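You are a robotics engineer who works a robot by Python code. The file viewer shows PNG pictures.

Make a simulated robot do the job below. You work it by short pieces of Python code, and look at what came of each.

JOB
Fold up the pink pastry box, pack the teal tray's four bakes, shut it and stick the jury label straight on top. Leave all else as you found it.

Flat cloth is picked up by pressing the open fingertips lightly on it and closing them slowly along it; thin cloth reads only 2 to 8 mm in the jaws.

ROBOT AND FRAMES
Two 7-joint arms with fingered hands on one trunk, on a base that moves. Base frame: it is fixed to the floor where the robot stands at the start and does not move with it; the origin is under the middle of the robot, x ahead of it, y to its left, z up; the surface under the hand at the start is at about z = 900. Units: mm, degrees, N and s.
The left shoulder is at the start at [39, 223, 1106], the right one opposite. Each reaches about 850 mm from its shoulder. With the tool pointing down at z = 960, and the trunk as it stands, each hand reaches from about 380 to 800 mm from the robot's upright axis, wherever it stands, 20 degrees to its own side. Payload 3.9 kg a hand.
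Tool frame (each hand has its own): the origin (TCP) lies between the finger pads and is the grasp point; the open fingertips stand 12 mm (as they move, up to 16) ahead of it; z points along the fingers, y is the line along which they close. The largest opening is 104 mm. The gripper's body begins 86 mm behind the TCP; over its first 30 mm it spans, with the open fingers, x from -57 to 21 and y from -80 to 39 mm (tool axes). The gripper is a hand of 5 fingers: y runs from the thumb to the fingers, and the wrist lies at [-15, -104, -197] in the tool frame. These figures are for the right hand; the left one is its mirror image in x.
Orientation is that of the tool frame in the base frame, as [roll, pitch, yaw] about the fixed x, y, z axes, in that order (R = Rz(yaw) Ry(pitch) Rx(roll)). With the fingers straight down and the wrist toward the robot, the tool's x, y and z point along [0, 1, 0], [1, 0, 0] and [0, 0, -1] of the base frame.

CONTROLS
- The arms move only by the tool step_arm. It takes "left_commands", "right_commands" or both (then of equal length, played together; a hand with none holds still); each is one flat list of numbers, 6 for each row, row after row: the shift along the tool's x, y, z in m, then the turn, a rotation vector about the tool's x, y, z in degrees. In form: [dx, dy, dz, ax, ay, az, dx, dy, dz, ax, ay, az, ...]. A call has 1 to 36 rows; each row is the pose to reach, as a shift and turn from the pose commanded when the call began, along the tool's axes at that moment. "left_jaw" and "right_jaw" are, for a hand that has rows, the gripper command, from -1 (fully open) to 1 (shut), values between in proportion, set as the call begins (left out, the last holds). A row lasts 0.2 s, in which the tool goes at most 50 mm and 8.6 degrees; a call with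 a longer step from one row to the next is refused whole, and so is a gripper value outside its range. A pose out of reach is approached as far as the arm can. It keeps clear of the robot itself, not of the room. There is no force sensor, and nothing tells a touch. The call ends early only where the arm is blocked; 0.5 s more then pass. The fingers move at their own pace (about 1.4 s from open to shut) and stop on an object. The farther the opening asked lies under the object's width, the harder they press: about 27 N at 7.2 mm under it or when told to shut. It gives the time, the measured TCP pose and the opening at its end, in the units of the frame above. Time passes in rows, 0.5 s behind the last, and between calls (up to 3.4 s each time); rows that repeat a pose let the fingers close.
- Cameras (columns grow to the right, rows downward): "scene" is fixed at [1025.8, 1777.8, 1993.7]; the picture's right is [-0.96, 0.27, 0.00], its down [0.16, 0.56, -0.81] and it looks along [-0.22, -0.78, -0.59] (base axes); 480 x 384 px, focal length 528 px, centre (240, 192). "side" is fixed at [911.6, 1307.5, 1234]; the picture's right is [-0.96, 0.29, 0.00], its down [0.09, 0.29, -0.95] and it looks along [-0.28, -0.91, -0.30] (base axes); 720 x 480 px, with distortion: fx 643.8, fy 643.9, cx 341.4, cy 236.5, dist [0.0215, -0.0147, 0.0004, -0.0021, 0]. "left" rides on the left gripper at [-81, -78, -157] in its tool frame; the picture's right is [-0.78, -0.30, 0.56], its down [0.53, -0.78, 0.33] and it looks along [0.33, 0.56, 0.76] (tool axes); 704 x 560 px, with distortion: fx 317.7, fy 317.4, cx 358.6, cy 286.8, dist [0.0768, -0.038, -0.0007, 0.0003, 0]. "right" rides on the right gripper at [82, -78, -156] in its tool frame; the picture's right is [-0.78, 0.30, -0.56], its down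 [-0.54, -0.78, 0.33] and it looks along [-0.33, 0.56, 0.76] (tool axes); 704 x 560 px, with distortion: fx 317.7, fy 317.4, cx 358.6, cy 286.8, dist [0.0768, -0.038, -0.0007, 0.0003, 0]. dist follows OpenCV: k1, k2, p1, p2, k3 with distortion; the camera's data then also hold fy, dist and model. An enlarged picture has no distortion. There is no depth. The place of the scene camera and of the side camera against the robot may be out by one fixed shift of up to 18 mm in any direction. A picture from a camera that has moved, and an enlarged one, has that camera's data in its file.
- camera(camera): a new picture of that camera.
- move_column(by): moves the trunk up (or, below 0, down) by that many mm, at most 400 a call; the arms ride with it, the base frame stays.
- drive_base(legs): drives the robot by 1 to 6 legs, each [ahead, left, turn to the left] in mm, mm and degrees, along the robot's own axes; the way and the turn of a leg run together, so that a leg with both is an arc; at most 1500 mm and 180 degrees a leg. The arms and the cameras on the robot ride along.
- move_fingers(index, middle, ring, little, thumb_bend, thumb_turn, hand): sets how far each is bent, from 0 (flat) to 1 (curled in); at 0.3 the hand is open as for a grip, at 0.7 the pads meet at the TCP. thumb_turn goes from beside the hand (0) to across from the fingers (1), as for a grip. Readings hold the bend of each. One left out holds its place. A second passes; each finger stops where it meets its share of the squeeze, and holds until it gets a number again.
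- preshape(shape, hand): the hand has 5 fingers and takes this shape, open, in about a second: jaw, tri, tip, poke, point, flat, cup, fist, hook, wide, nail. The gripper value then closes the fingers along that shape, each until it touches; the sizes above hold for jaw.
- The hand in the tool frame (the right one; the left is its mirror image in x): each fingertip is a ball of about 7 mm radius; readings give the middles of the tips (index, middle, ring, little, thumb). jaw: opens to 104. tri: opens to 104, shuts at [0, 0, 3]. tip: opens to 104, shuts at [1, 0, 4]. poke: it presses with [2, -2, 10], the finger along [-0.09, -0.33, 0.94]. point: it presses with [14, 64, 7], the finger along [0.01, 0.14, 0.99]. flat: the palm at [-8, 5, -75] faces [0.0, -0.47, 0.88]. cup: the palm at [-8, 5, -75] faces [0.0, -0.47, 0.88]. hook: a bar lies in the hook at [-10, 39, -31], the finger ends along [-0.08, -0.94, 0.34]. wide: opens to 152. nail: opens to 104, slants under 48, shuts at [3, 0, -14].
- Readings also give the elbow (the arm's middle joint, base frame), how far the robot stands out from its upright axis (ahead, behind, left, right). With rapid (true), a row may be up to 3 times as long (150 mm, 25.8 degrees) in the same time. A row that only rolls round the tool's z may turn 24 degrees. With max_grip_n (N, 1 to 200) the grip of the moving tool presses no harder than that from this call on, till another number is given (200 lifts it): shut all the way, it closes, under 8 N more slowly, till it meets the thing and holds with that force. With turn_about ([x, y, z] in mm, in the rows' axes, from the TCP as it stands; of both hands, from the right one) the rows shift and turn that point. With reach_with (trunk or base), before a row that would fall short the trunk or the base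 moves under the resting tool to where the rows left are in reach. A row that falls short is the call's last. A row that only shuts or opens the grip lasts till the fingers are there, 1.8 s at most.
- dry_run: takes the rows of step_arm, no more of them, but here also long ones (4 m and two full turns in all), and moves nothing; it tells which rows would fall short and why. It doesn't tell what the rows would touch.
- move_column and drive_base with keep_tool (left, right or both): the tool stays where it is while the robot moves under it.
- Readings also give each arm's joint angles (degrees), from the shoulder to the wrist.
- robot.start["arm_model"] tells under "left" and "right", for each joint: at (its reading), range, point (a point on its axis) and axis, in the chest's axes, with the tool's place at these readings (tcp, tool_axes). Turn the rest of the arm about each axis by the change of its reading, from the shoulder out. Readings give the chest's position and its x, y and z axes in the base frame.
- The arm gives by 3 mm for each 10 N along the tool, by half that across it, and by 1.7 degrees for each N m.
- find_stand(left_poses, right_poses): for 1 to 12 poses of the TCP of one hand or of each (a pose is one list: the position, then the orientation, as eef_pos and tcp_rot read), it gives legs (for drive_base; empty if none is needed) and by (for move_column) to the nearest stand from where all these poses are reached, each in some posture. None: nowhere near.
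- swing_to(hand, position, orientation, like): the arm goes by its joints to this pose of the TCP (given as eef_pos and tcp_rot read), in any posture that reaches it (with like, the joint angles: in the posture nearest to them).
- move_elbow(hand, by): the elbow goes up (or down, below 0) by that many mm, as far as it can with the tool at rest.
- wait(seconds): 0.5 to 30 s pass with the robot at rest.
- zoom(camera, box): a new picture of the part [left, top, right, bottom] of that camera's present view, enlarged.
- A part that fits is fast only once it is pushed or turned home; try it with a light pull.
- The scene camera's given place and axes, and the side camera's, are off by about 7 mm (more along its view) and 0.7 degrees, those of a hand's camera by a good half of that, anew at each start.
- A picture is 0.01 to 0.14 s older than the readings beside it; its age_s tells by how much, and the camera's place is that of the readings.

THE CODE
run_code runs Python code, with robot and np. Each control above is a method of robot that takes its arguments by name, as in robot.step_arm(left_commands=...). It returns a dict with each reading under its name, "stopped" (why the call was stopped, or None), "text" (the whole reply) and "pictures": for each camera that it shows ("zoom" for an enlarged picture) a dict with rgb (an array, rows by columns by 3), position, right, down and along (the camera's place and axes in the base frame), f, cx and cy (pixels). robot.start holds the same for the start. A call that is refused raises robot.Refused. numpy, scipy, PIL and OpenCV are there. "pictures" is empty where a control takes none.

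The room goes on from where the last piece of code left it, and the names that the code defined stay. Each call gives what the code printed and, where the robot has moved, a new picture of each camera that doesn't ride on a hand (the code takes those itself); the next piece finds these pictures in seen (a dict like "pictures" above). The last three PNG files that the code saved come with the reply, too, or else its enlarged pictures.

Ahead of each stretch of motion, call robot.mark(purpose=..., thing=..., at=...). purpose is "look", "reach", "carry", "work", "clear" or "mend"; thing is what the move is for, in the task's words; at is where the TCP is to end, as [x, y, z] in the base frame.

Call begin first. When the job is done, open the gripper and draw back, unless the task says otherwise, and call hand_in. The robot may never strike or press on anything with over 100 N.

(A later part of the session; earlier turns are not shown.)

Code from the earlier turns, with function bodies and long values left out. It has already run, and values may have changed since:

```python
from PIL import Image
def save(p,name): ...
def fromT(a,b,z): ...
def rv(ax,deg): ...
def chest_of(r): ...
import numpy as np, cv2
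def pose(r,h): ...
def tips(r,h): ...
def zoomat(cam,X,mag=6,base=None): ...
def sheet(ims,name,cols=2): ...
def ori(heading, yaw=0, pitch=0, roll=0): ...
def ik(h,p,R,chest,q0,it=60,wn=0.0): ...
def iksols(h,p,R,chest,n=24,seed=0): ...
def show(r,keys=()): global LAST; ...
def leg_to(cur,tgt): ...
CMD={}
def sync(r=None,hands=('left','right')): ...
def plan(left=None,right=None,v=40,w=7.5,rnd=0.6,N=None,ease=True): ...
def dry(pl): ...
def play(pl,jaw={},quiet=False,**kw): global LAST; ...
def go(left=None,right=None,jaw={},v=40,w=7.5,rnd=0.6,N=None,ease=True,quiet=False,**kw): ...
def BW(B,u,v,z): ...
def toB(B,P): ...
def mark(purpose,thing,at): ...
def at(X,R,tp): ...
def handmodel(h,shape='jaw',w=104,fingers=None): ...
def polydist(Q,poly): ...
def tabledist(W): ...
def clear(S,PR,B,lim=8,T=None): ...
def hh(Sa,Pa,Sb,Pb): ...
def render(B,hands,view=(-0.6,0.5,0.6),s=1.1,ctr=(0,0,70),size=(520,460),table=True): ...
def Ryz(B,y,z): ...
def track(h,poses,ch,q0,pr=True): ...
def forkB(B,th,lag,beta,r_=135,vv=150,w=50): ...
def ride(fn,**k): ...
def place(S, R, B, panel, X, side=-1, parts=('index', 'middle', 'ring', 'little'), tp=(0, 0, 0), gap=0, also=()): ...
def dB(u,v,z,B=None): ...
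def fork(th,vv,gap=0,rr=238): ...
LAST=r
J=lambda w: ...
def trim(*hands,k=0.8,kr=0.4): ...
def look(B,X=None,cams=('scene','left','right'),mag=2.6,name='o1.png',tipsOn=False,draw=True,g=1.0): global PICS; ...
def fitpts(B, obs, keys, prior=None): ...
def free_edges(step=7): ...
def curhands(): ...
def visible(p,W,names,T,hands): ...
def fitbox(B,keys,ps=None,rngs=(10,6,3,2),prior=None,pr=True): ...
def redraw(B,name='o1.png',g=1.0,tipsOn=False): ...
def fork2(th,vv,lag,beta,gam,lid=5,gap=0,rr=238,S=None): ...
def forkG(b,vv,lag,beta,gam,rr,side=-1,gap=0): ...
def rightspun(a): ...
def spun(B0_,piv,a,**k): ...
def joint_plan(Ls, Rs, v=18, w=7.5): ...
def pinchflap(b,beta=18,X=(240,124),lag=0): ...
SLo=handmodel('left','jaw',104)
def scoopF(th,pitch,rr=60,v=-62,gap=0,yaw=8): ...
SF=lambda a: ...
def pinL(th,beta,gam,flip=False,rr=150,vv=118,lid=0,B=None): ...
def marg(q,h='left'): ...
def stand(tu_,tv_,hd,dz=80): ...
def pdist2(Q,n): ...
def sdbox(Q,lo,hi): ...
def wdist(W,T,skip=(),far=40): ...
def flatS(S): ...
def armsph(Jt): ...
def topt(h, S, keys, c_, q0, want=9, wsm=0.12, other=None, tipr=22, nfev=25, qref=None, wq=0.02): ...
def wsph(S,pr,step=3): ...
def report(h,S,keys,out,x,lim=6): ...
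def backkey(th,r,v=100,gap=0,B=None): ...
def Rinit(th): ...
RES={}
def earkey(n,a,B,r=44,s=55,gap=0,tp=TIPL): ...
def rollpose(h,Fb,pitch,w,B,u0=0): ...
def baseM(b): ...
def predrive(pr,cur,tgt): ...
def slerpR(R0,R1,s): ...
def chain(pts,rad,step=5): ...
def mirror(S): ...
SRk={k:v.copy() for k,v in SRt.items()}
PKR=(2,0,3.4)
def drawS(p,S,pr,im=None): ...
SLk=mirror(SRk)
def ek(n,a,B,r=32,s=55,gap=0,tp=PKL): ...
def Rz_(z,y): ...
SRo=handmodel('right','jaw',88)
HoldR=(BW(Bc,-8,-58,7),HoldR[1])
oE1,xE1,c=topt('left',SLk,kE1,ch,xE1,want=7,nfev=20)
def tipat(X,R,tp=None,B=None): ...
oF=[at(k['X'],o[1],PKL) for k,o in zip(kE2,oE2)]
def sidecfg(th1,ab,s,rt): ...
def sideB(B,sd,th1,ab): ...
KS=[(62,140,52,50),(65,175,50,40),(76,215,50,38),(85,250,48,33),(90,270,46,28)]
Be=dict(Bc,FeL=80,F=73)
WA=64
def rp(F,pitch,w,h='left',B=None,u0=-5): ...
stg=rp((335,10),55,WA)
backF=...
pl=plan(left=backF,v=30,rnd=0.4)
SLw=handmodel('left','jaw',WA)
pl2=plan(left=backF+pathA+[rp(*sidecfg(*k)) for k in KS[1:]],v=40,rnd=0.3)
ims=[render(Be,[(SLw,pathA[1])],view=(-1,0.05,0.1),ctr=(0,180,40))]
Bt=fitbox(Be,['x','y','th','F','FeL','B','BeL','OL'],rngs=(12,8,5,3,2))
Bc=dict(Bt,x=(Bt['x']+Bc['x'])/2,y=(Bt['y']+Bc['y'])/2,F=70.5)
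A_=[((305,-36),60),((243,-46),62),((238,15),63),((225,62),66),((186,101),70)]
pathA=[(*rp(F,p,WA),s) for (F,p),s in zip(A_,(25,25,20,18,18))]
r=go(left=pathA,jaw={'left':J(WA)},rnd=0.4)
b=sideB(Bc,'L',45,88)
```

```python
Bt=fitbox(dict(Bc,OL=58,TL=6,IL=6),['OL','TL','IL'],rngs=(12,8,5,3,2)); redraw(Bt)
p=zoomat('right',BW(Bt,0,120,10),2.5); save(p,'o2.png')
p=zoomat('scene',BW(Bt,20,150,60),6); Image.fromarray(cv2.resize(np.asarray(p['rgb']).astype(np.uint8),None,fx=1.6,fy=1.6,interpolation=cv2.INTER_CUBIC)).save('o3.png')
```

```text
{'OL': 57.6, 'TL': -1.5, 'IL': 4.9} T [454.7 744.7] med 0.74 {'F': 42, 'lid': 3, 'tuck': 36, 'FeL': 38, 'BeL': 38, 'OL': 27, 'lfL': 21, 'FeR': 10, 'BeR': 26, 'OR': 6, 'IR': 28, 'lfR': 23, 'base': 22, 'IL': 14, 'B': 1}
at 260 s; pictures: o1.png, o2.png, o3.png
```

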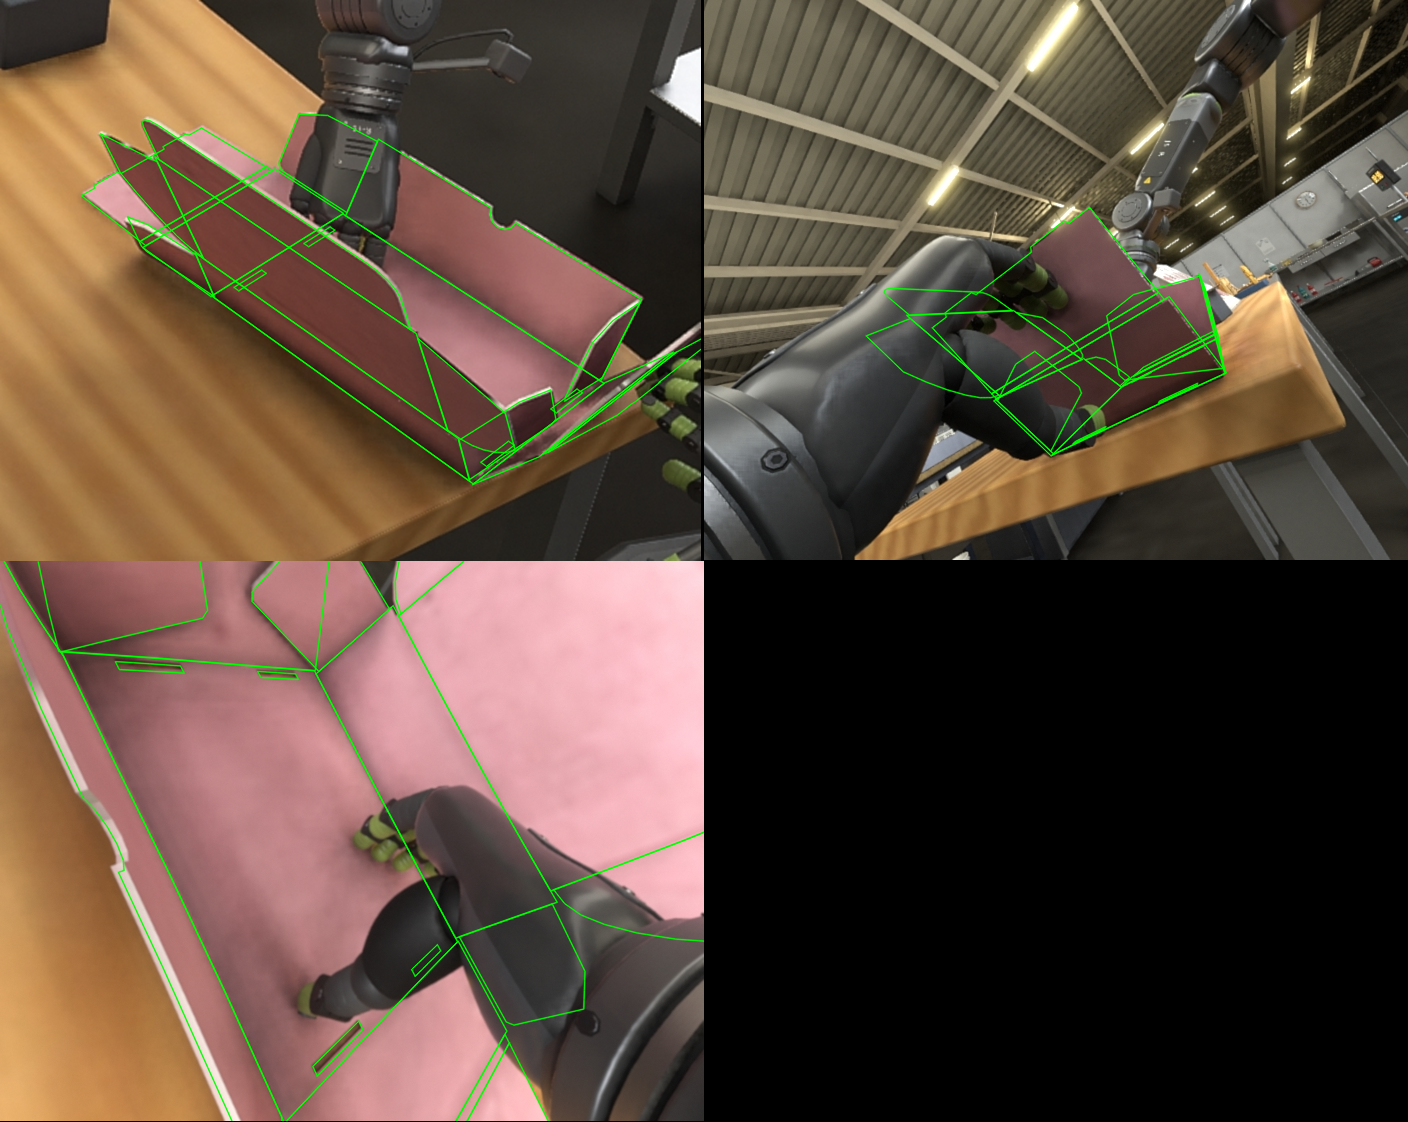

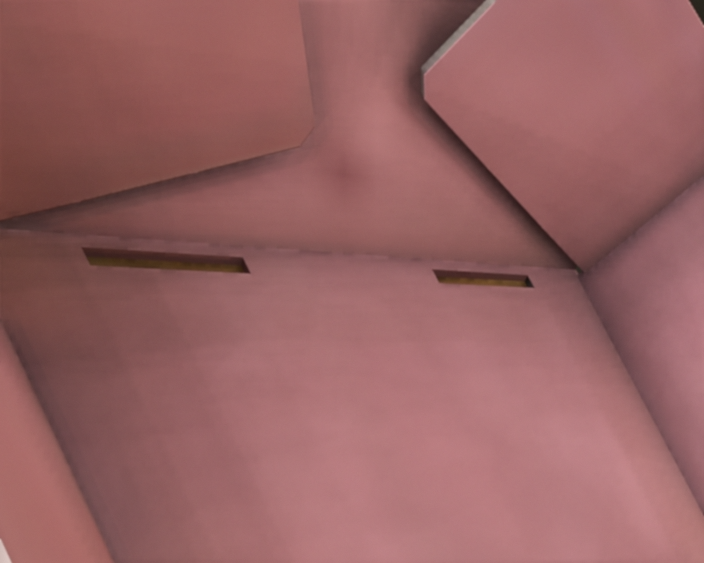

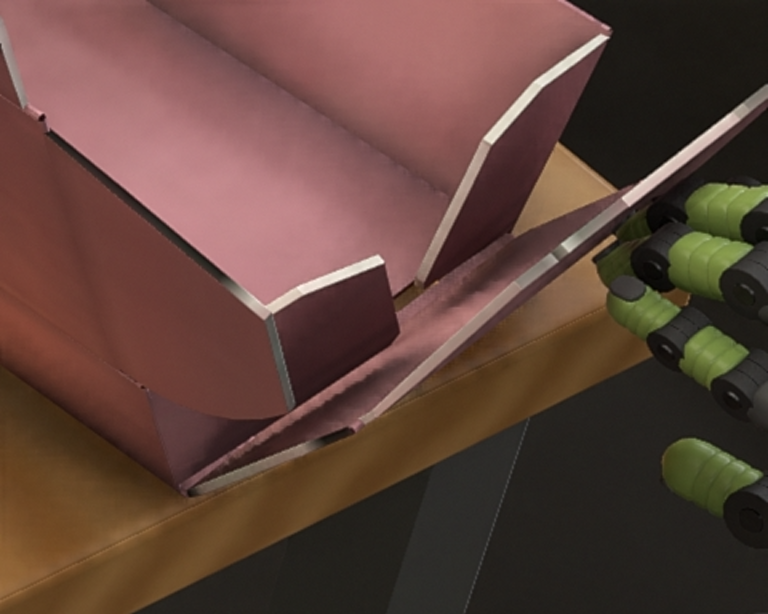

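```python
def sidecfg(th1,ab,s,rt):
    t1=np.radians(th1); a=np.radians(ab); m=t1+np.radians(min(90,(ab-th1)*0.75)); e=lambda x:np.array([np.cos(x),np.sin(x)]); n=lambda x:np.array([np.sin(x),-np.cos(x)])
    o=np.array([123.06,1.5]); h=o+73.3*e(t1)+6.53*e(m); F=h+s*e(a)+9.5*n(a); Tb=o+rt*e(t1)+9.5*n(t1); d=F-Tb
    return F,np.degrees(np.arctan2(d[1],-d[0])),np.linalg.norm(d)-14
for k in [(88,100,46,50),(88,135,48,50),(88,155,49,50),(88,175,50,48),(88,205,50,42),(88,240,50,35),(90,270,46,28)]: print(k,sidecfg(*k))
F3,p3,_=sidecfg(88,135,48,50); F35,p35,_=sidecfg(88,155,49,50); F4,p4,_=sidecfg(88,175,50,48)
pathB=[rp((152,120),70,WA),rp(sidecfg(88,100,46,50)[0],68,WA),rp(F3,p3,WA),rp(F35,p35,WA),rp(F4,p4,WA)]
pl=plan(left=pathB,v=13,w=6,rnd=0.4); d=dry(pl)
mark('work','left side wall of the box',pathB[-1][0]); r=play(pl)
b=dict(Bc,OL=88,TL=70,IL=17,B=80,F=82,BeL=92,FeL=92); look(b,tipsOn=True); print(toB(Bc,tips(r,'left')))
```

```text
(88, 100, 46, 50) (array([126.2, 128.2]), np.float64(83.99207441630799), np.float64(63.47502946391474))
(88, 135, 48, 50) (array([ 94.8, 120.9]), np.float64(60.481482603303206), np.float64(66.13930147509156))
(88, 155, 49, 50) (array([ 80.4, 108.4]), np.float64(46.7182738067773), np.float64(64.68743133714928))
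(88, 175, 50, 48) (array([70.8, 91.5]), np.float64(33.74890178981712), np.float64(62.27861588018952))
(88, 205, 50, 42) (array([69.8, 62.7]), np.float64(16.946158523984103), np.float64(53.1603285018454))
(88, 240, 50, 35) (array([85.9, 36.4]), np.float64(0.3406284366549629), np.float64(33.91167226357716))
(90, 270, 46, 28) (array([107. ,  28.8]), np.float64(-1.5705836093536865), np.float64(11.539594750113025))
DRY every row is in reach
left fingertips at the last pose, as now bent (base frame): [[226.0, 885.0, 990.0], [242.0, 890.0, 991.0], [256.0, 899.0, 994.0], [269.0, 910.0, 1005.0], [206.0, 947.0, 948.0]]
t 263.8 stopped: None | base [-269.8, 857.7, -4.5] chest [-293.8, 860.8, 1190.0]
left T [419.6 846.1 975.9] rot [145.7, 0.0, 23.0] w 66.8 jaw q [41, 50, -43, 107, 96, -37, -36] elbT [ 234. 1288. 1029.]
right T [458.7 687.1 913.9] rot [179.2, 0.0, 148.9] w 88.3 jaw q [108, 16, -136, 74, -26, 25, 132] elbT [ 148.  507. 1262.]
>> left joints allow a turn about the tool's z of: [160.0, -10.0]
left rows 14 meas-cmd T [-1.2  0.2  2.7] ang 0.56
[[-23.5  71.7  95.3]
 [ -7.6  68.7  96.9]
 [  9.3  73.9  98. ]
 [ 26.4  78.5 108.5]
 [-17.1 137.3  52. ]]
at 264 s; pictures: scene, side, o1.png
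```

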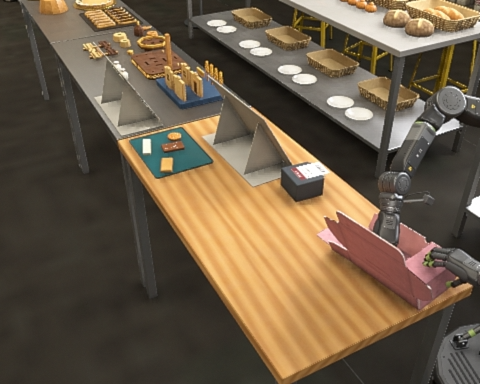

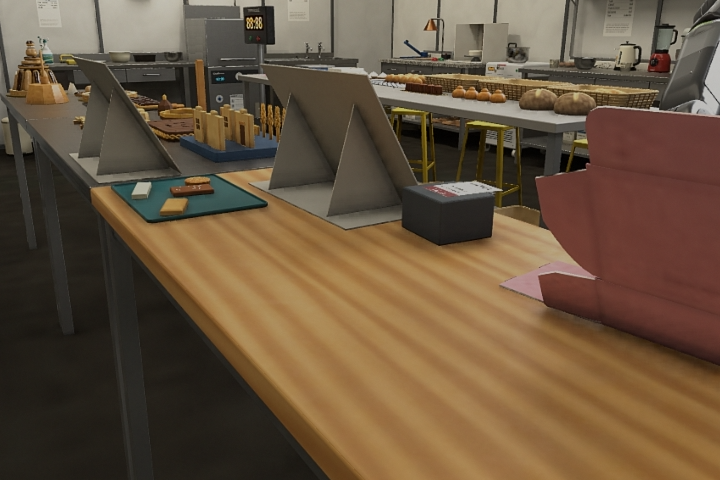

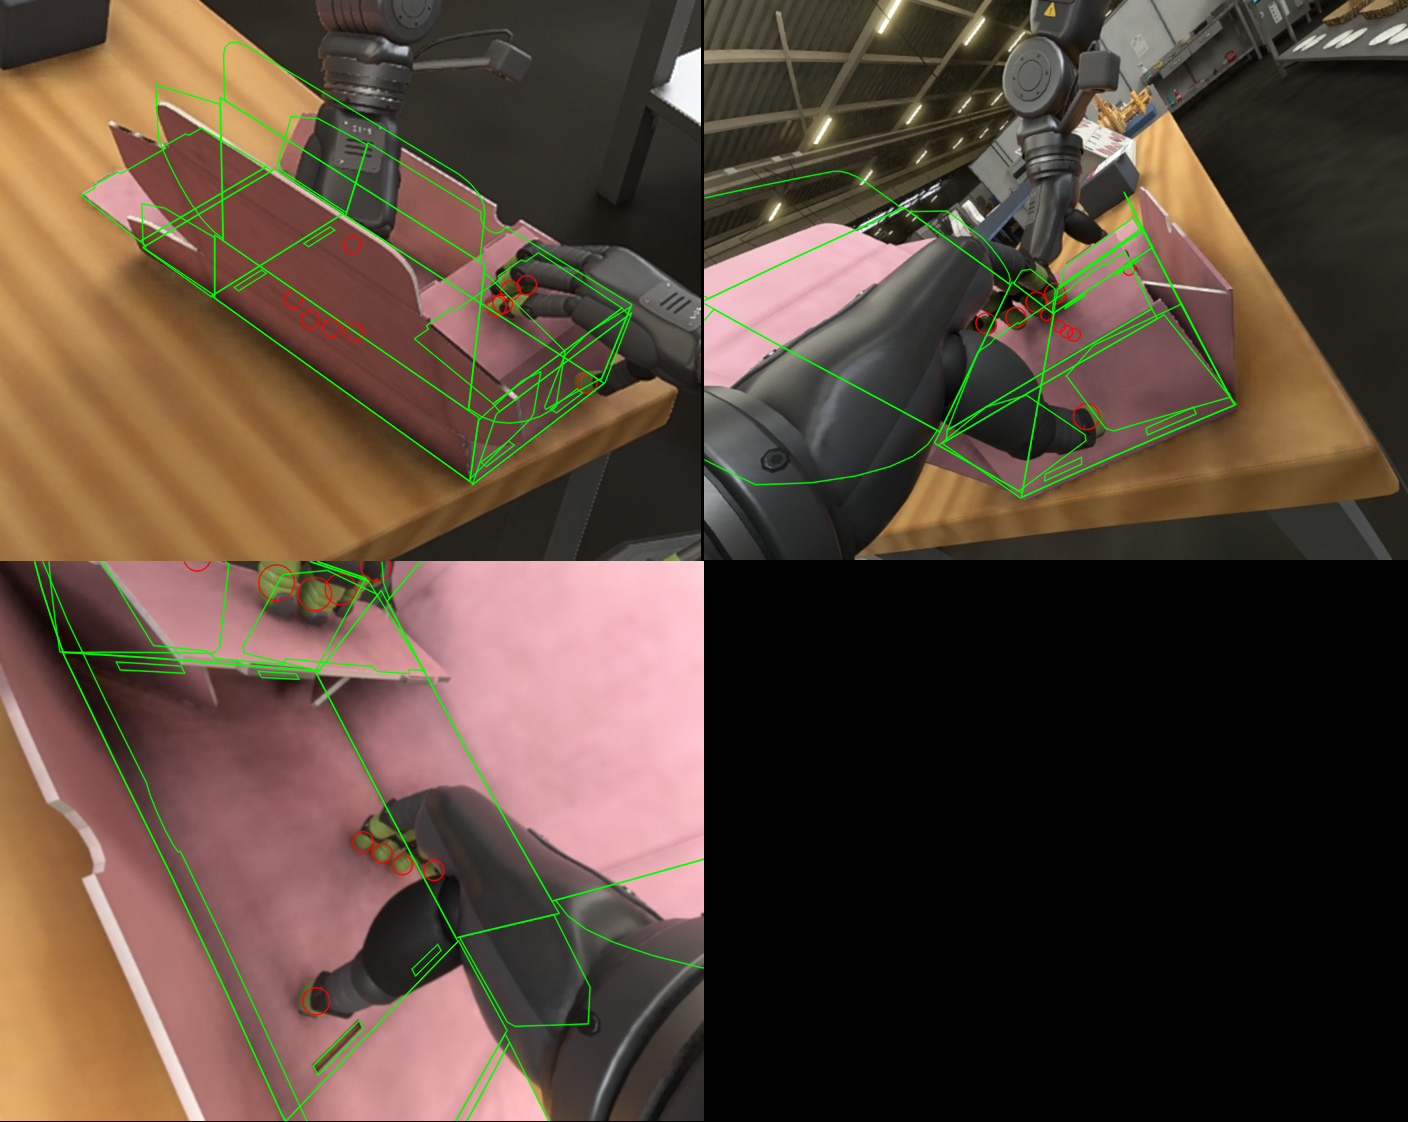

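```python
b=dict(Bc,OL=95,TL=55,IL=20,B=66,F=66,BeL=120,FeL=120)
Bt=fitbox(b,['OL','TL','IL','B','F','BeL','FeL'],rngs=(14,10,6,3,2)); redraw(Bt)
p=zoomat('right',BW(Bt,0,90,40),2.2); save(p,'o2.png')
p=zoomat('left',BW(Bt,-70,110,55),3); save(p,'o3.png')
```

```text
{'OL': 104.3, 'TL': 50.6, 'IL': 9.8, 'B': 66.3, 'F': 65.1, 'BeL': 132.5, 'FeL': 490.2} T [454.7 744.7] med 0.6 {'F': 59, 'lid': 4, 'tuck': 58, 'OL': 23, 'IL': 63, 'lfL': 17, 'FeR': 27, 'BeR': 26, 'OR': 10, 'IR': 32, 'lfR': 24, 'B': 2, 'FeL': 9, 'BeL': 13, 'base': 6}
at 264 s; pictures: o1.png, o2.png, o3.png
```

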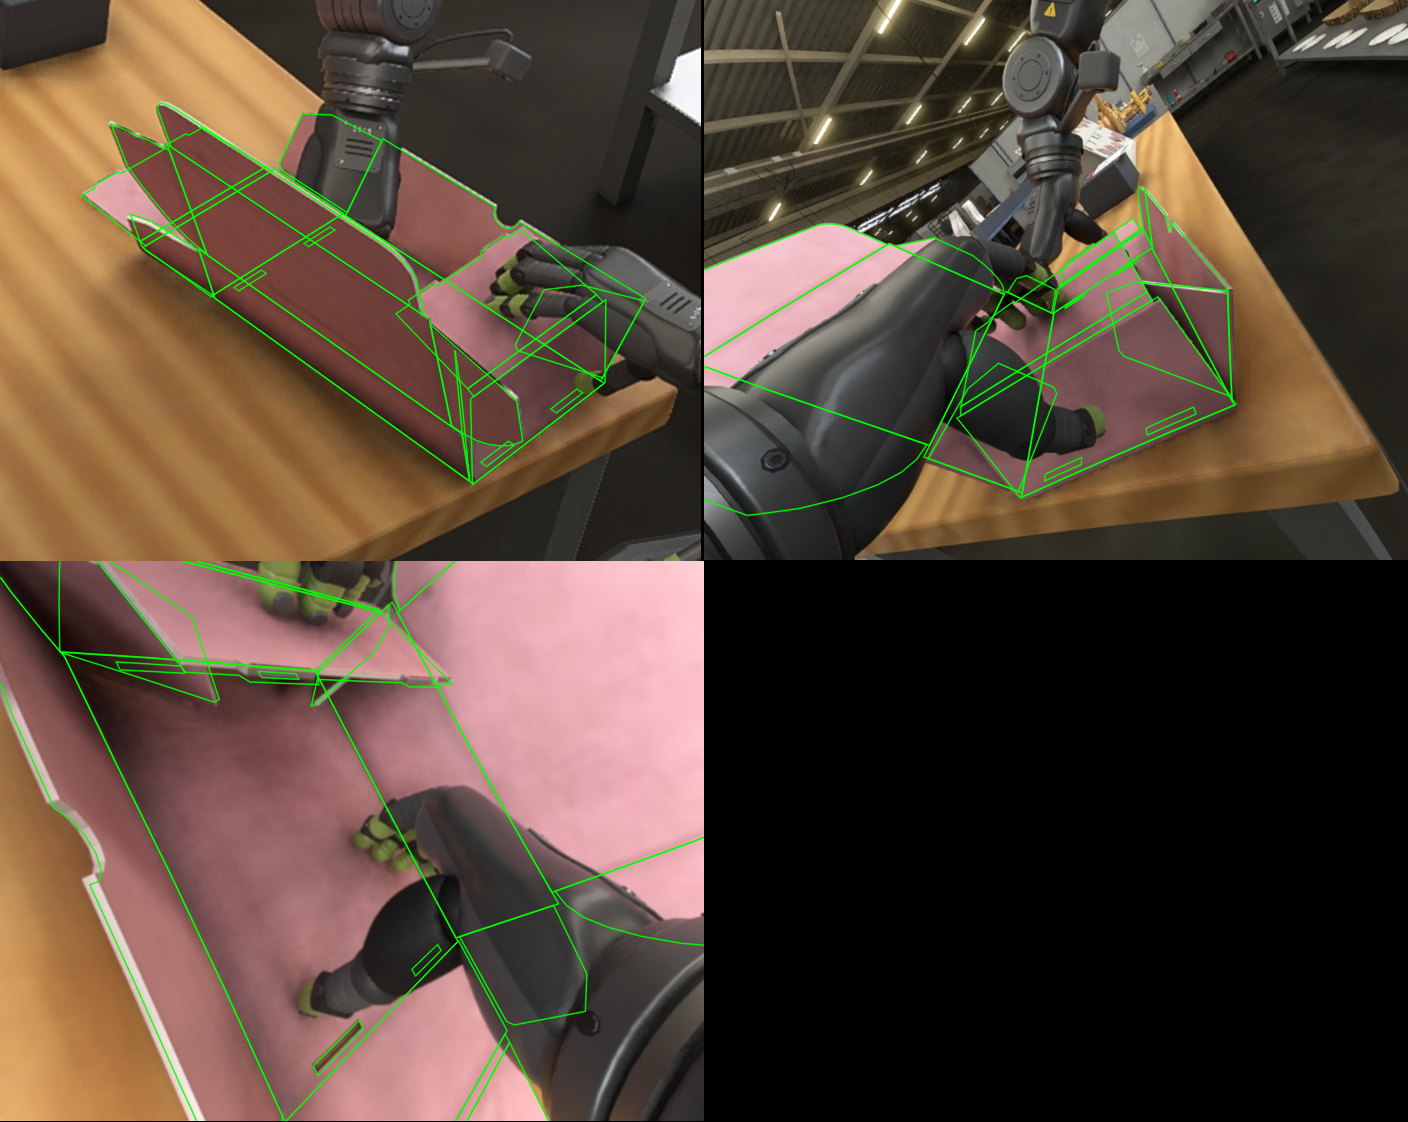

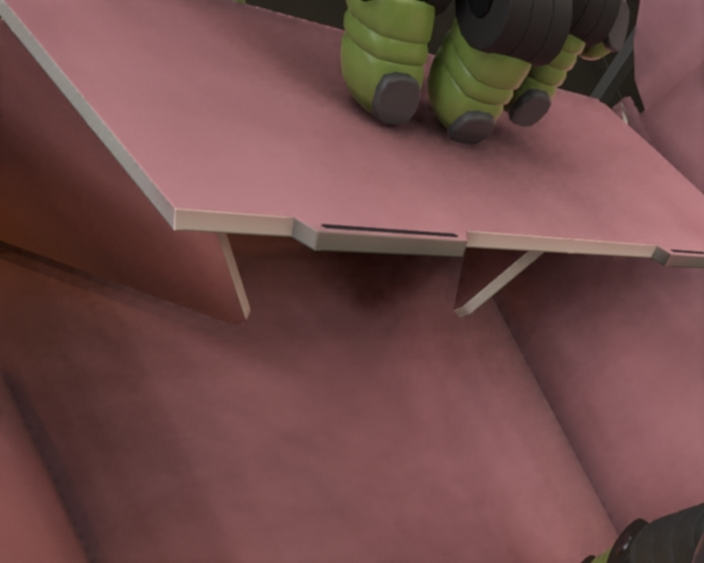

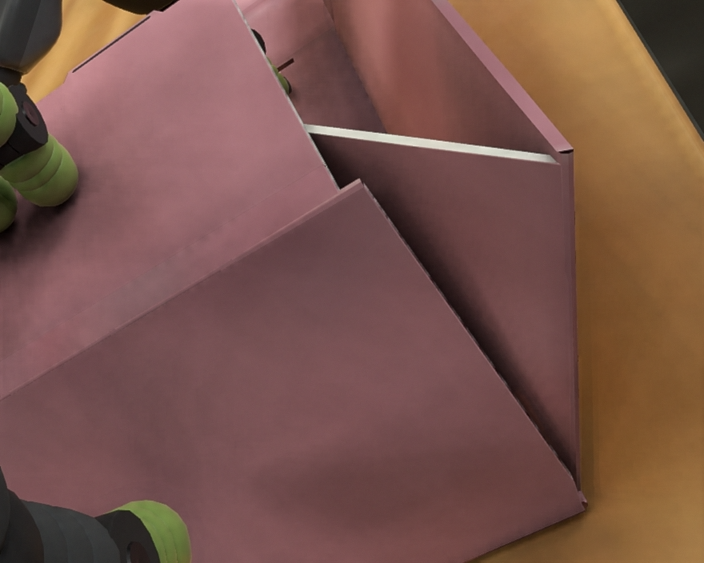

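```python
pathC=[rp((92,98),42,WA),rp((121,99),52,WA)]
mark('mend','left side wall of the box',pathC[-1][0]); r=go(left=pathC,v=10,w=5,rnd=0.4)
b=dict(Bc,OL=68,TL=70,IL=12,B=65,F=68,BeL=85,FeL=88); look(b,tipsOn=True); print(toB(Bc,tips(r,'left')))
Bt=fitbox(b,['OL','TL','IL','B','F','BeL','FeL'],rngs=(14,10,6,3,2)); redraw(Bt)
```

```text
t 265.5 stopped: None | base [-269.8, 857.7, -4.5] chest [-293.4, 861.3, 1190.0]
left T [411.8 888.8 969.2] rot [128.0, -0.3, 22.8] w 64.3 jaw q [17, 46, -21, 105, 124, -39, -72] elbT [ 161. 1300.  968.]
right T [459.4 687.4 914. ] rot [179.1, 0.2, 149.0] w 87.9 jaw q [108, 17, -136, 74, -26, 25, 132] elbT [ 148.  507. 1262.]
>> left joints allow a turn about the tool's z of: [150.0, -30.0]
left rows 6 meas-cmd T [-1.7  0.9 -1.5] ang 0.31
[[-24.1 122.6  98. ]
 [ -6.7 122.8  97.1]
 [  8.7 125.5 100.1]
 [ 25.8 133.  108.8]
 [-17.4 171.6  36.1]]
{'OL': 93.9, 'TL': 13.8, 'IL': 11.4, 'B': 65.5, 'F': 63.0, 'BeL': 95.2, 'FeL': 96.7} T [454.7 744.7] med 0.49 {'F': 33, 'B': 2, 'lid': 3, 'tuck': 59, 'BeL': 26, 'OL': 15, 'IL': 47, 'lfL': 19, 'FeR': 9, 'BeR': 26, 'OR': 6, 'IR': 24, 'lfR': 24, 'FeL': 19, 'base': 14}
at 266 s; pictures: scene, side, o1.png
```

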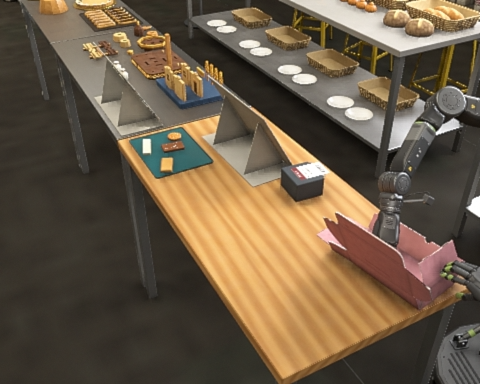

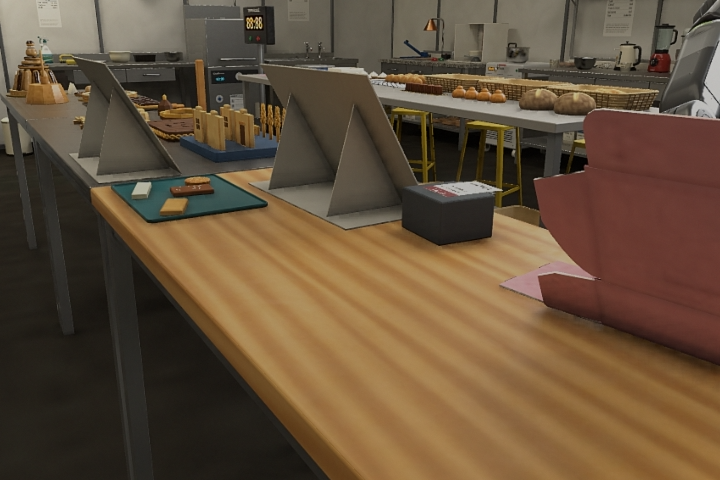

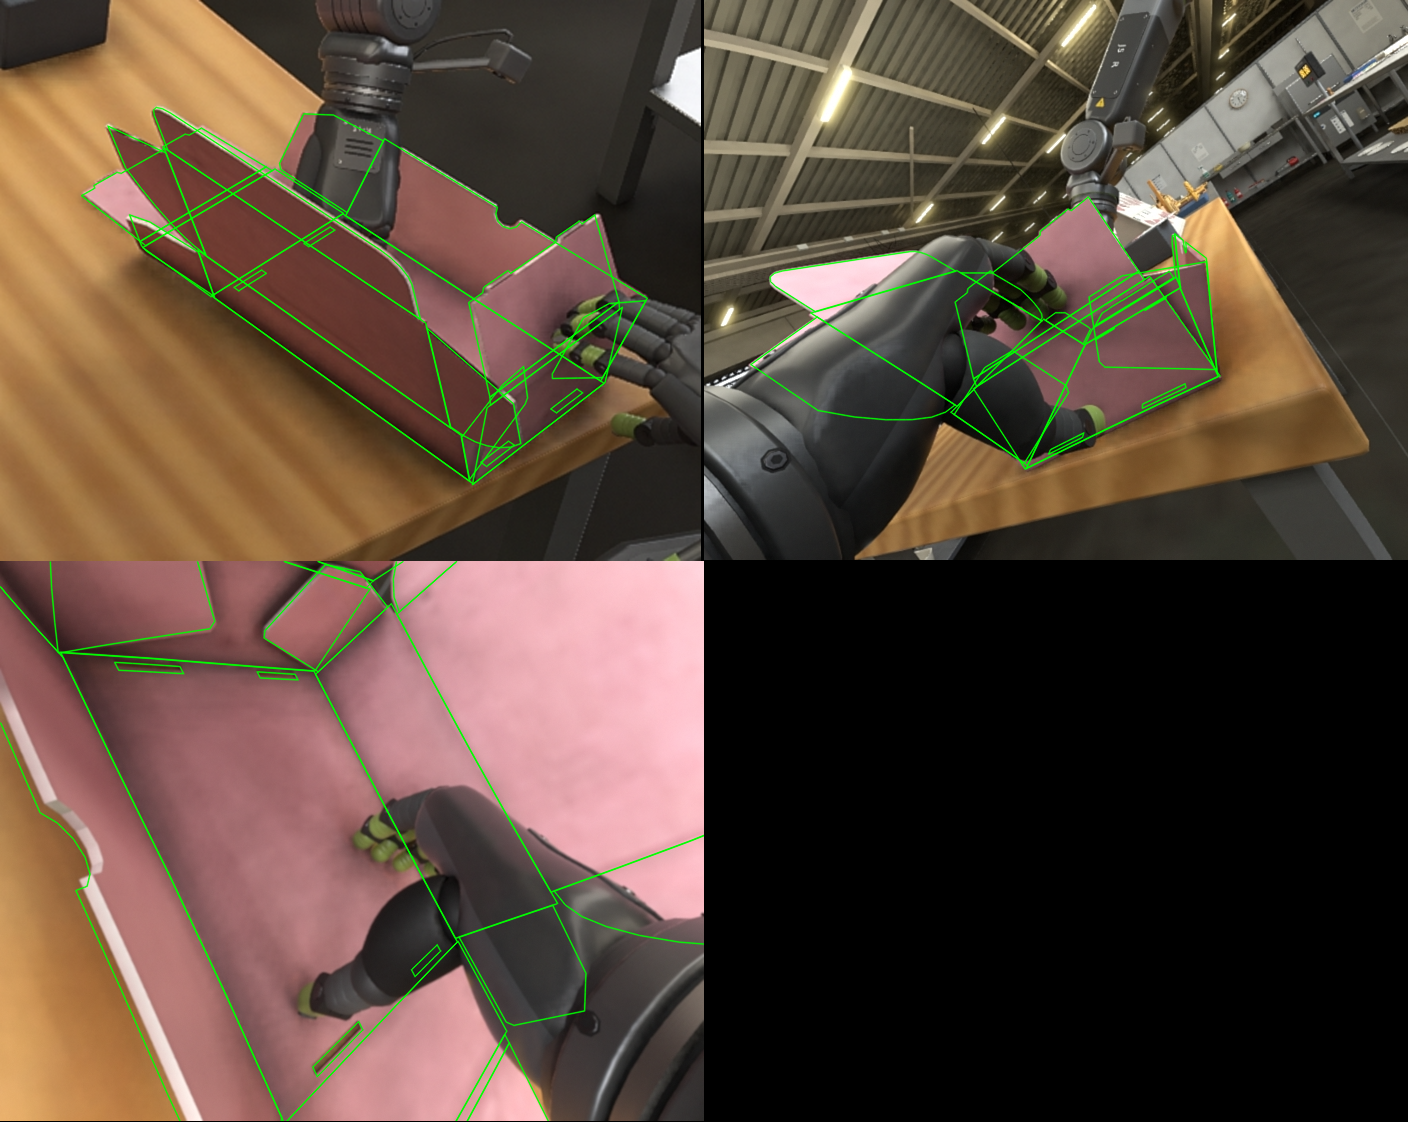

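```python
Bc=dict(Bt,F=65,B=65.5,OL=57,TL=12,IL=8,BeL=80,FeL=84,BeR=-2,FeR=0)
PALM=(-8,5,-75)
def palmpose(yaw,pitch=28,roll=0,X=(0,-104,68),B=None): B=B or Bc; return at(BW(B,*X),ori(B['th'],yaw,pitch,roll),PALM)
keysL=[rp((186,110),66,WA),rp((126,128),68,WA),rp((95,121),60,WA),rp((71,91),34,WA),rp((86,36),0,34),rp((107,29),0,12)]
def best(h,pr,c_,n=10):
    s=iksols(h,*pr,c_,n=n); return [(round(a[0]),a[1].round().astype(int).tolist()) for a in s[:2]]
for st in [(-75,900,-17.5,80),(-75,850,-8,80),(-90,800,0,80),(-110,850,0,80),(-110,850,0,20),(-60,780,-5,40)]:
    c_=stand(*st); print('==',st)
    for yaw in (90,72): print('  palm',yaw,best('right',palmpose(yaw),c_))
    q0=ik('left',*keysL[3],c_,np.array([41,50,-43,107,96,-37,-36.]))[0]
    al=track('left',keysL[3::-1],c_,q0,pr=False)[::-1]+track('left',keysL[3:],c_,q0,pr=False)[1:]; print('  roll',[(o[0].round().astype(int).tolist(),round(o[1])) for o in [al[i] for i in (0,3,5)]])
```

```text
== (-75, 900, -17.5, 80)
  palm 90 []
  palm 72 [(26, [67, 11, -36, 34, 101, -89, -91]), (11, [65, -4, 17, 34, 48, -104, -95])]
  roll [([5, 39, -2, 103, 140, -52, -90], 0), ([43, 51, -42, 110, 95, -37, -34], 0), ([64, 44, -58, 106, 76, -67, -10], 0)]
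== (-75, 850, -8, 80)
  palm 90 [(15, [65, 15, -33, 37, 100, -100, -94]), (6, [94, 16, -141, 37, 18, 85, 60])]
  palm 72 [(37, [57, 25, -39, 60, -73, 78, 102]), (31, [53, 20, -26, 60, 96, -84, -76])]
  roll [([17, 38, -11, 94, 141, -60, -89], 0), ([47, 44, -43, 103, 102, -45, -44], 0), ([67, 38, -61, 100, 81, -68, -19], 0)]
== (-90, 800, 0, 80)
  palm 90 [(19, [58, 20, -26, 51, 98, -96, -86]), (6, [99, 25, -141, 51, 19, 74, 59])]
  palm 72 [(42, [50, 30, -33, 70, -76, 73, 109]), (34, [47, 23, -19, 70, 92, -81, -70])]
  roll [([30, 35, -18, 80, 140, -70, -88], 0), ([52, 37, -44, 92, 109, -54, -55], 0), ([71, 33, -63, 90, 87, -70, -31], 0)]
== (-110, 850, 0, 80)
  palm 90 [(13, [65, 21, -27, 35, 97, -102, -96]), (6, [93, 24, -141, 35, 18, 86, 60])]
  palm 72 [(35, [54, 30, -31, 59, -75, 80, 102]), (29, [51, 25, -18, 59, 95, -86, -77])]
  roll [([34, 28, -20, 79, 135, -67, -87], 0), ([56, 29, -47, 87, 104, -53, -52], 0), ([73, 24, -65, 82, 85, -69, -30], 0)]
== (-110, 850, 0, 20)
  palm 90 [(14, [68, 24, -31, 43, 105, -101, -86]), (10, [101, 28, -137, 43, 14, 84, 65])]
  palm 72 [(36, [59, 34, -34, 64, -71, 79, 109]), (29, [56, 29, -22, 64, 99, -86, -69])]
  roll [([37, 30, -19, 86, 133, -63, -78], 0), ([62, 30, -46, 89, 103, -55, -44], 0), ([79, 24, -63, 83, 89, -74, -27], 0)]
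== (-60, 780, -5, 40)
  palm 90 [(24, [60, 20, -37, 61, 106, -91, -77]), (9, [104, 22, -138, 61, 16, 68, 63])]
  palm 72 [(39, [51, 23, -30, 77, 96, -76, -62]), (28, [47, 14, -16, 77, 84, -87, -61])]
  roll [([17, 45, -7, 95, 147, -65, -85], 0), ([48, 51, -38, 106, 112, -51, -48], 0), ([69, 45, -57, 104, 89, -73, -24], 0)]
at 266 s; pictures: none, as the robot has not moved
```

```python
ST=(-90,790,0); c_=stand(*ST,80); cur=LAST['robot x, y, heading']; c=fromT(ST[0],ST[1],0); tgt=[c[0],c[1],ST[2]+13]
SLh=handmodel('left','jaw',88)
HoldL=(BW(Bc,-4,32,7),ori(Bc['th'],-55,0)); print(clear(SLh,(HoldL[0]+[0,0,8.5],HoldL[1]),Bc,20),best('left',HoldL,c_))
oth=wsph(SLh,HoldL)
def mirR(R,B=None):
    B=B or Bc; Z=rv([0,0,1],B['th']); return Z@np.diag([1,-1,1])@Z.T@R@np.diag([-1,1,1])
kR1=[ek('BeR',-2,Bc,gap=7,tp=PKR)]+[ek('BeR',a,dict(Bc,B=b),tp=PKR) for a,b in ((38,72),(80,70),(120,65),(160,62))]
qi=np.array([55,35,-45,80,80,-56,-10.])
oR1,xR1,c=topt('right',SRk,kR1,c_,[ik('right',*at(k['X'],mirR(o[1]),PKR),c_,qi)[0] for k,o in zip(kR1,oE1)],want=7,nfev=40); print(c); report('right',SRk,kR1,oR1,xR1)
B2=dict(Bc,BeR=82)
kR2=[ek('FeR',0,B2,gap=8,tp=PKR,r=34)]+[ek('FeR',a,dict(B2,F=b),tp=PKR) for a,b in ((38,72),(80,70),(120,65),(158,62))]
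I2=[Rz_([.7,.4,-.6],[.5,.4,.8]),Rz_([.55,.5,-.65],[.4,.5,.7]),Rz_([.2,.6,-.75],[.3,.7,.6]),Rz_([-.05,.6,-.8],[.3,.7,.6]),Rz_([-.25,.5,-.8],[.3,.7,.5])]
oR2,xR2,c=topt('right',SRk,kR2,c_,[ik('right',*at(k['X'],R,PKR),c_,qi)[0] for k,R in zip(kR2,I2)],want=7,nfev=40); print(c); report('right',SRk,kR2,oR2,xR2)
```

```text
{'index/base': -0.1, 'middle/base': 0.2, 'ring/base': 2.0, 'thumb/base': 0.7, 'index/table': 2.9, 'middle/table': 3.2, 'ring/table': 5.0, 'thumb/table': 3.7} [(22, [86, 25, -92, 92, -116, 51, -150]), (6, [62, 19, -58, 92, -131, 72, -166])]
139.77353525917852
('BeR', -2) q [65, 33, -51, 46, 132, -64, -140] m32 z [0.75, 0.33, -0.57] y [-0.19, 0.94, 0.29] {'index/BeR': -9.2, 'middle/BeR': -0.3, 'ring/BeR': 4.1, 'thumb/BeR': 2.7, 'cam/table': 5.7}
('BeR', 38) q [69, 38, -57, 53, 133, -68, -113] m31 z [0.51, 0.4, -0.76] y [-0.03, 0.9, 0.44] {'index/BeR': -8.4, 'middle/BeR': -6.0}
('BeR', 80) q [70, 31, -53, 40, 134, -84, -104] m30 z [0.26, 0.58, -0.77] y [-0.0, 0.8, 0.6] {'index/BeR': 0.5, 'middle/BeR': 5.6}
('BeR', 120) q [71, 27, -52, 43, 128, -82, -96] m33 z [0.2, 0.54, -0.82] y [0.02, 0.83, 0.55] {'index/BeR': 0.5}
('BeR', 160) q [72, 23, -51, 41, 122, -77, -93] m38 z [0.21, 0.49, -0.85] y [0.07, 0.86, 0.51] {'index/BeR': 0.5}
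7.5559452341310145
('FeR', 0) q [5, 41, 2, 98, 128, -56, -96] m36 z [0.63, 0.53, -0.57] y [0.24, 0.56, 0.79] {'middle/FeR': 3.5}
('FeR', 38) q [20, 43, -8, 92, 125, -56, -87] m39 z [0.55, 0.54, -0.63] y [0.29, 0.59, 0.76] {'index/FeR': 0.5, 'middle/FeR': 4.8}
('FeR', 80) q [31, 41, -17, 86, 121, -61, -79] m43 z [0.43, 0.59, -0.68] y [0.28, 0.63, 0.72] {'index/FeR': 0.5}
('FeR', 120) q [37, 39, -23, 85, 119, -65, -74] m45 z [0.29, 0.63, -0.72] y [0.25, 0.68, 0.69] {'index/FeR': 0.5}
('FeR', 158) q [39, 38, -27, 86, 118, -70, -71] m45 z [0.17, 0.63, -0.76] y [0.21, 0.73, 0.65] {'index/FeR': 0.5, 'thumb/FeR': 3.9}
at 266 s; pictures: none, as the robot has not moved
```

```python
I1=[Rz_([-.2,.85,-.45],[.9,.35,.25]),Rz_([-.15,.75,-.6],[.7,.5,.45]),Rz_([0,.6,-.8],[.4,.7,.5]),Rz_([.15,.55,-.8],[.2,.75,.55]),Rz_([.25,.5,-.8],[.2,.8,.5])]
kR1=[ek('BeR',-2,Bc,gap=6,tp=PKR,r=40,s=60)]+[ek('BeR',a,dict(Bc,B=b),tp=PKR,r=r_) for a,b,r_ in ((38,72,36),(80,70,33),(120,65,32),(160,62,32))]
for st in [(-90,790,0),(-50,750,0),(-40,720,3),(-30,700,0)]:
    c_=stand(*st,80); print('==',st)
    oR1,xR1,c=topt('right',SRk,kR1,c_,[ik('right',*at(k['X'],R,PKR),c_,np.array([60,30,-35,45,110,-70,-50.]))[0] for k,R in zip(kR1,I1)],want=6,nfev=40); print(c); report('right',SRk,kR1[:3],oR1,xR1); RES[st]=(oR1,xR1)
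    print('  palm',best('right',palmpose(78),c_))
    q0=ik('left',*keysL[3],c_,np.array([41,50,-43,107,96,-37,-36.]))[0]
    al=track('left',keysL[3::-1],c_,q0,pr=False)[::-1]+track('left',keysL[3:],c_,q0,pr=False)[1:]; print('  roll',[(o[0].round().astype(int).tolist(),round(o[1])) for o in [al[i] for i in (0,3,5)]])
```

```text
== (-90, 790, 0)
75.72314779567165
('BeR', -2) q [60, 30, -38, 43, 130, -64, -120] m34 z [0.67, 0.41, -0.62] y [0.07, 0.8, 0.6] {'index/BeR': -9.4, 'middle/BeR': -2.4}
('BeR', 38) q [69, 30, -47, 33, 132, -77, -81] m31 z [0.18, 0.63, -0.75] y [0.47, 0.62, 0.63] {'index/BeR': -2.1}
('BeR', 80) q [65, 31, -45, 42, 132, -78, -81] m32 z [0.13, 0.67, -0.73] y [0.37, 0.65, 0.66] {'index/BeR': 0.5}
  palm [(38, [54, 28, -37, 64, -73, 77, 104]), (30, [50, 22, -23, 64, 95, -85, -74])]
  roll [([30, 35, -18, 79, 141, -71, -89], 0), ([52, 38, -43, 92, 110, -55, -56], 0), ([70, 34, -62, 91, 88, -70, -32], 0)]
== (-50, 750, 0)
5.243835487057255
('BeR', -2) q [67, 23, -36, 34, 114, -75, -66] m32 z [0.07, 0.62, -0.78] y [0.62, 0.59, 0.53] {'index/BeR': 0.0}
('BeR', 38) q [60, 28, -34, 48, 117, -79, -65] m36 z [0.03, 0.66, -0.75] y [0.5, 0.64, 0.58] {'index/BeR': 0.5}
('BeR', 80) q [55, 31, -33, 61, 119, -75, -65] m40 z [0.05, 0.67, -0.74] y [0.41, 0.66, 0.62] {'index/BeR': 0.5}
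  palm [(45, [49, 31, -39, 79, -75, 70, 112]), (35, [43, 22, -23, 79, 92, -80, -66])]
  roll [([22, 42, -14, 85, 147, -73, -91], 0), ([45, 47, -39, 101, 114, -55, -57], 0), ([65, 43, -59, 102, 89, -71, -31], 0)]
== (-40, 720, 3)
5.485668920525031
('BeR', -2) q [64, 25, -31, 41, 107, -78, -63] m37 z [0.0, 0.58, -0.81] y [0.55, 0.68, 0.49] {'index/BeR': 0.6, 'thumb/BeR': 5.5}
('BeR', 38) q [58, 28, -29, 54, 110, -82, -59] m33 z [-0.06, 0.6, -0.8] y [0.47, 0.72, 0.51] {'index/BeR': 0.5}
('BeR', 80) q [53, 31, -30, 67, 111, -77, -59] m38 z [-0.01, 0.6, -0.8] y [0.37, 0.75, 0.55] {'index/BeR': 0.5}
  palm [(49, [45, 32, -38, 85, -78, 66, 117]), (38, [40, 24, -23, 85, 91, -77, -62])]
  roll [([26, 43, -16, 81, 148, -77, -91], 0), ([46, 46, -39, 99, 117, -58, -60], 0), ([65, 43, -58, 101, 91, -72, -35], 0)]
== (-30, 700, 0)
5.852052286347174
('BeR', -2) q [66, 19, -35, 39, 107, -78, -64] m37 z [-0.01, 0.58, -0.82] y [0.53, 0.7, 0.49] {'index/BeR': 0.6, 'thumb/BeR': 5.6}
('BeR', 38) q [61, 23, -34, 51, 110, -83, -60] m32 z [-0.09, 0.6, -0.8] y [0.43, 0.74, 0.51] {'index/BeR': 0.5}
('BeR', 80) q [56, 25, -34, 64, 110, -79, -60] m36 z [-0.04, 0.59, -0.81] y [0.33, 0.77, 0.55] {'index/BeR': 0.5}
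  palm [(42, [43, 21, -30, 85, 91, -73, -61]), (34, [39, 14, -20, 85, 83, -81, -61])]
  roll [([19, 48, -12, 83, 153, -78, -93], 0), ([40, 54, -34, 103, 121, -57, -63], 0), ([61, 51, -54, 106, 92, -72, -35], 0)]
at 266 s; pictures: none, as the robot has not moved
```

```python
ST=(-45,735,3); c=fromT(ST[0],ST[1],0); tgt=[c[0],c[1],ST[2]+13]; c_=stand(*ST,80)
oR1,xR1=RES[(-40,720,3)]
stgL=(BW(Bc,-10,45,135),HoldL[1]); stgR=(BW(Bc,50,-250,120),oR1[0][1])
pL=predrive(stgL,cur,tgt); pR=predrive(stgR,cur,tgt); print(toB(Bc,pL[0]),toB(Bc,pR[0]))
trim('left'); sync(hands=('right',)); r0=CMD['right']
wl=[(*rp((165,112),54,WA),16),(*rp((205,135),50,WA),22),rp((195,215),35,WA),(BW(Bc,-20,110,215),slerpR(rp((0,0),20,WA)[1],pL[1],0.6)),(pL[0]+[0,0,35],pL[1])]
wr=[(r0[0],r0[1],3),(r0[0]+dB(0,0,45),r0[1],10),(r0[0]+dB(-5,-20,115),r0[1]),(r0[0]+dB(-5,-110,125),slerpR(r0[1],pR[1],0.5)),pR]
pl=plan(left=wl,right=wr,v=30,rnd=0.5); d=dry(pl); Bs=dict(Bc,OL=60,TL=14,IL=10)
print([(i,clear(SLw,p,Bs,4)) for i,p in enumerate(pl['left'])]); print([(i,clear(SRo,p,Bs,4)) for i,p in enumerate(pl['right'])]); print(min(hh(SLw,a,SRo,b)[0] for a,b in zip(pl['left'],pl['right'])))
```

```text
[-48.4  40.8 135. ] [ -95.6 -256.5  120. ]
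DRY every row is in reach
left fingertips at the last pose, as now bent (base frame): [[234.0, 811.0, 1066.0], [247.0, 823.0, 1066.0], [260.0, 831.0, 1070.0], [274.0, 840.0, 1082.0], [191.0, 878.0, 1067.0]]
right fingertips at the last pose, as now bent (base frame): [[309.0, 594.0, 1037.0], [323.0, 587.0, 1032.0], [338.0, 578.0, 1029.0], [351.0, 561.0, 1037.0], [260.0, 519.0, 987.0]]
[(0, {'index/IL': -9.6, 'middle/IL': -8.4, 'ring/IL': -10.5, 'little/IL': -8.0}), (1, {'index/IL': -10.1, 'middle/IL': -8.6, 'ring/IL': -10.1, 'little/IL': -8.0}), (2, {'index/IL': -8.2, 'middle/IL': -8.3, 'ring/IL': -8.1, 'little/IL': -7.9}), (3, {'index/IL': -6.2, 'middle/IL': -5.3, 'ring/IL': -5.0}), (4, {}), (5, {}), (6, {}), (7, {}), (8, {}), (9, {}), (10, {}), (11, {}), (12, {}), (13, {}), (14, {}), (15, {}), (16, {})]
[(0, {'index/base': 2.2, 'middle/base': 2.6, 'thumb/base': 1.4}), (1, {}), (2, {}), (3, {}), (4, {}), (5, {}), (6, {}), (7, {}), (8, {}), (9, {}), (10, {}), (11, {}), (12, {}), (13, {}), (14, {}), (15, {}), (16, {})]
142.6
at 266 s; pictures: scene, side
```

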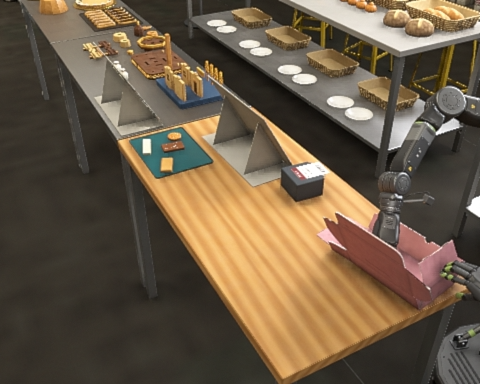

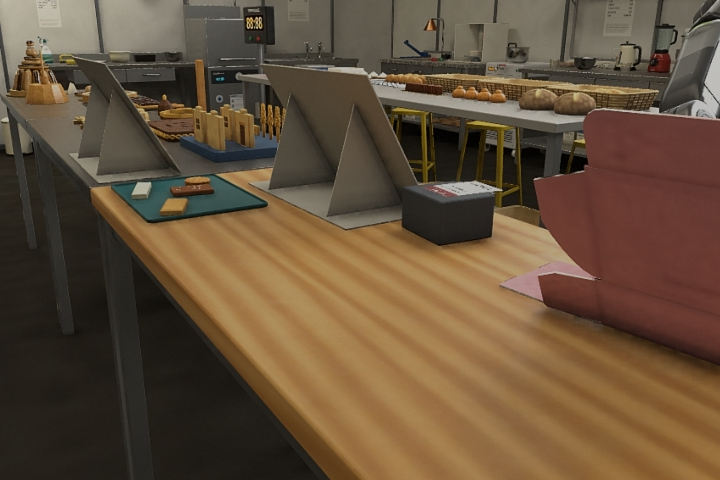

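```python
CMD['right']=(HoldR[0].copy(),HoldR[1].copy()); r0=CMD['right']
wr=[(r0[0]+dB(0,0,50),r0[1],20),(r0[0]+dB(-5,-20,120),r0[1]),(r0[0]+dB(-5,-110,130),slerpR(r0[1],pR[1],0.5)),pR]
pl=plan(left=wl,v=30,rnd=0.5); n=len(pl['left']); pr_=plan(right=wr,v=30,rnd=0.5,N=n-4); pl['right']=[r0]*4+pr_['right']; print(n,len(pl['right']))
d=dry(pl)
if 'every row' in d['text']:
    mark('mend','left side wall of the box',pL[0]); r=play(pl,jaw={'left':J(88)},quiet=True)
    mark('reach','right ears of the box',stgR[0]); r=robot.preshape(shape='poke',hand='right'); show(r)
    r=ride(robot.drive_base,legs=[leg_to(LAST['robot x, y, heading'],tgt)]); print(tgt)
    look(Bs); Bt=fitbox(dict(Bs,OL=57),['x','y','th','OL','TL','IL','B','F','BeL','FeL'],rngs=(14,10,6,3,2)); redraw(Bt)
```

```text
17 18
Traceback (most recent call last):
  File "code126", line 4, in <module>
    d=dry(pl)
Refused: give rows for one hand, or as many for the one as for the other
at 266 s; pictures: none, as the robot has not moved
```

```python
def even(pl):
    n=max(len(v) for v in pl.values()); return {h:list(v)+[v[-1]]*(n-len(v)) for h,v in pl.items()}
pl=even(pl); d=dry(pl)
if 'every row' in d['text']:
    mark('mend','left side wall of the box',pL[0]); r=play(pl,jaw={'left':J(88)},quiet=True)
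    mark('reach','right ears of the box',stgR[0]); r=robot.preshape(shape='poke',hand='right'); show(r)
    r=ride(robot.drive_base,legs=[leg_to(LAST['robot x, y, heading'],tgt)]); print(tgt)
    look(Bs); Bt=fitbox(dict(Bs,OL=57),['x','y','th','OL','TL','IL','B','F','BeL','FeL'],rngs=(14,10,6,3,2)); redraw(Bt)
```

```text
DRY every row is in reach
left fingertips at the last pose, as now bent (base frame): [[234.0, 811.0, 1066.0], [247.0, 823.0, 1066.0], [260.0, 831.0, 1070.0], [274.0, 840.0, 1082.0], [191.0, 878.0, 1067.0]]
right fingertips at the last pose, as now bent (base frame): [[309.0, 594.0, 1042.0], [323.0, 587.0, 1037.0], [338.0, 578.0, 1035.0], [350.0, 561.0, 1042.0], [260.0, 519.0, 991.0]]
left rows 18 meas-cmd T [ 2.2 -1.5  0.4] ang 0.22
right rows 18 meas-cmd T [-1.5  0.  -1.5] ang 0.19
t 272.1 stopped: None | base [-269.8, 857.7, -4.5] chest [-290.9, 859.4, 1189.6]
left T [ 401.7  775.3 1070.3] rot [-179.9, -0.1, 37.2] w 88.6 jaw q [80, 28, -60, 102, 71, -81, 19] elbT [ 336. 1152. 1138.]
right T [ 404.7  474.6 1018.6] rot [148.9, -18.6, 154.1] w 0.0 poke q [92, 46, -106, 49, -7, 71, 104] elbT [  40.  396. 1182.]
t 274.3 stopped: None | base [-209.4, 710.2, 15.7] chest [-230.5, 701.7, 1190.6]
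left T [ 437.2  789.4 1070.1] rot [-179.8, -0.2, 57.6] w 88.6 jaw q [80, 28, -60, 102, 71, -81, 19] elbT [ 246. 1117. 1138.]
right T [ 545.   507.6 1018.7] rot [148.9, -18.6, 174.5] w 0.0 poke q [92, 46, -106, 49, -7, 71, 104] elbT [ 236.  304. 1186.]
[np.float64(-209.18567785807636), np.float64(706.039200171674), 16]
{'x': 274.3, 'y': 827.9, 'th': 23.2, 'OL': 52.1, 'TL': 13.2, 'IL': 8.5, 'B': 65.3, 'F': 62.0, 'BeL': 76.5, 'FeL': 84.4} T [453.5 745. ] med 0.67 {'F': 51, 'lid': 6, 'tuck': 97, 'FeL': 60, 'BeL': 48, 'OL': 20, 'lfL': 55, 'FeR': 41, 'BeR': 71, 'OR': 27, 'IR': 83, 'lfR': 65, 'base': 46, 'B': 3, 'IL': 41}
at 274 s; pictures: scene, side, o1.png
```

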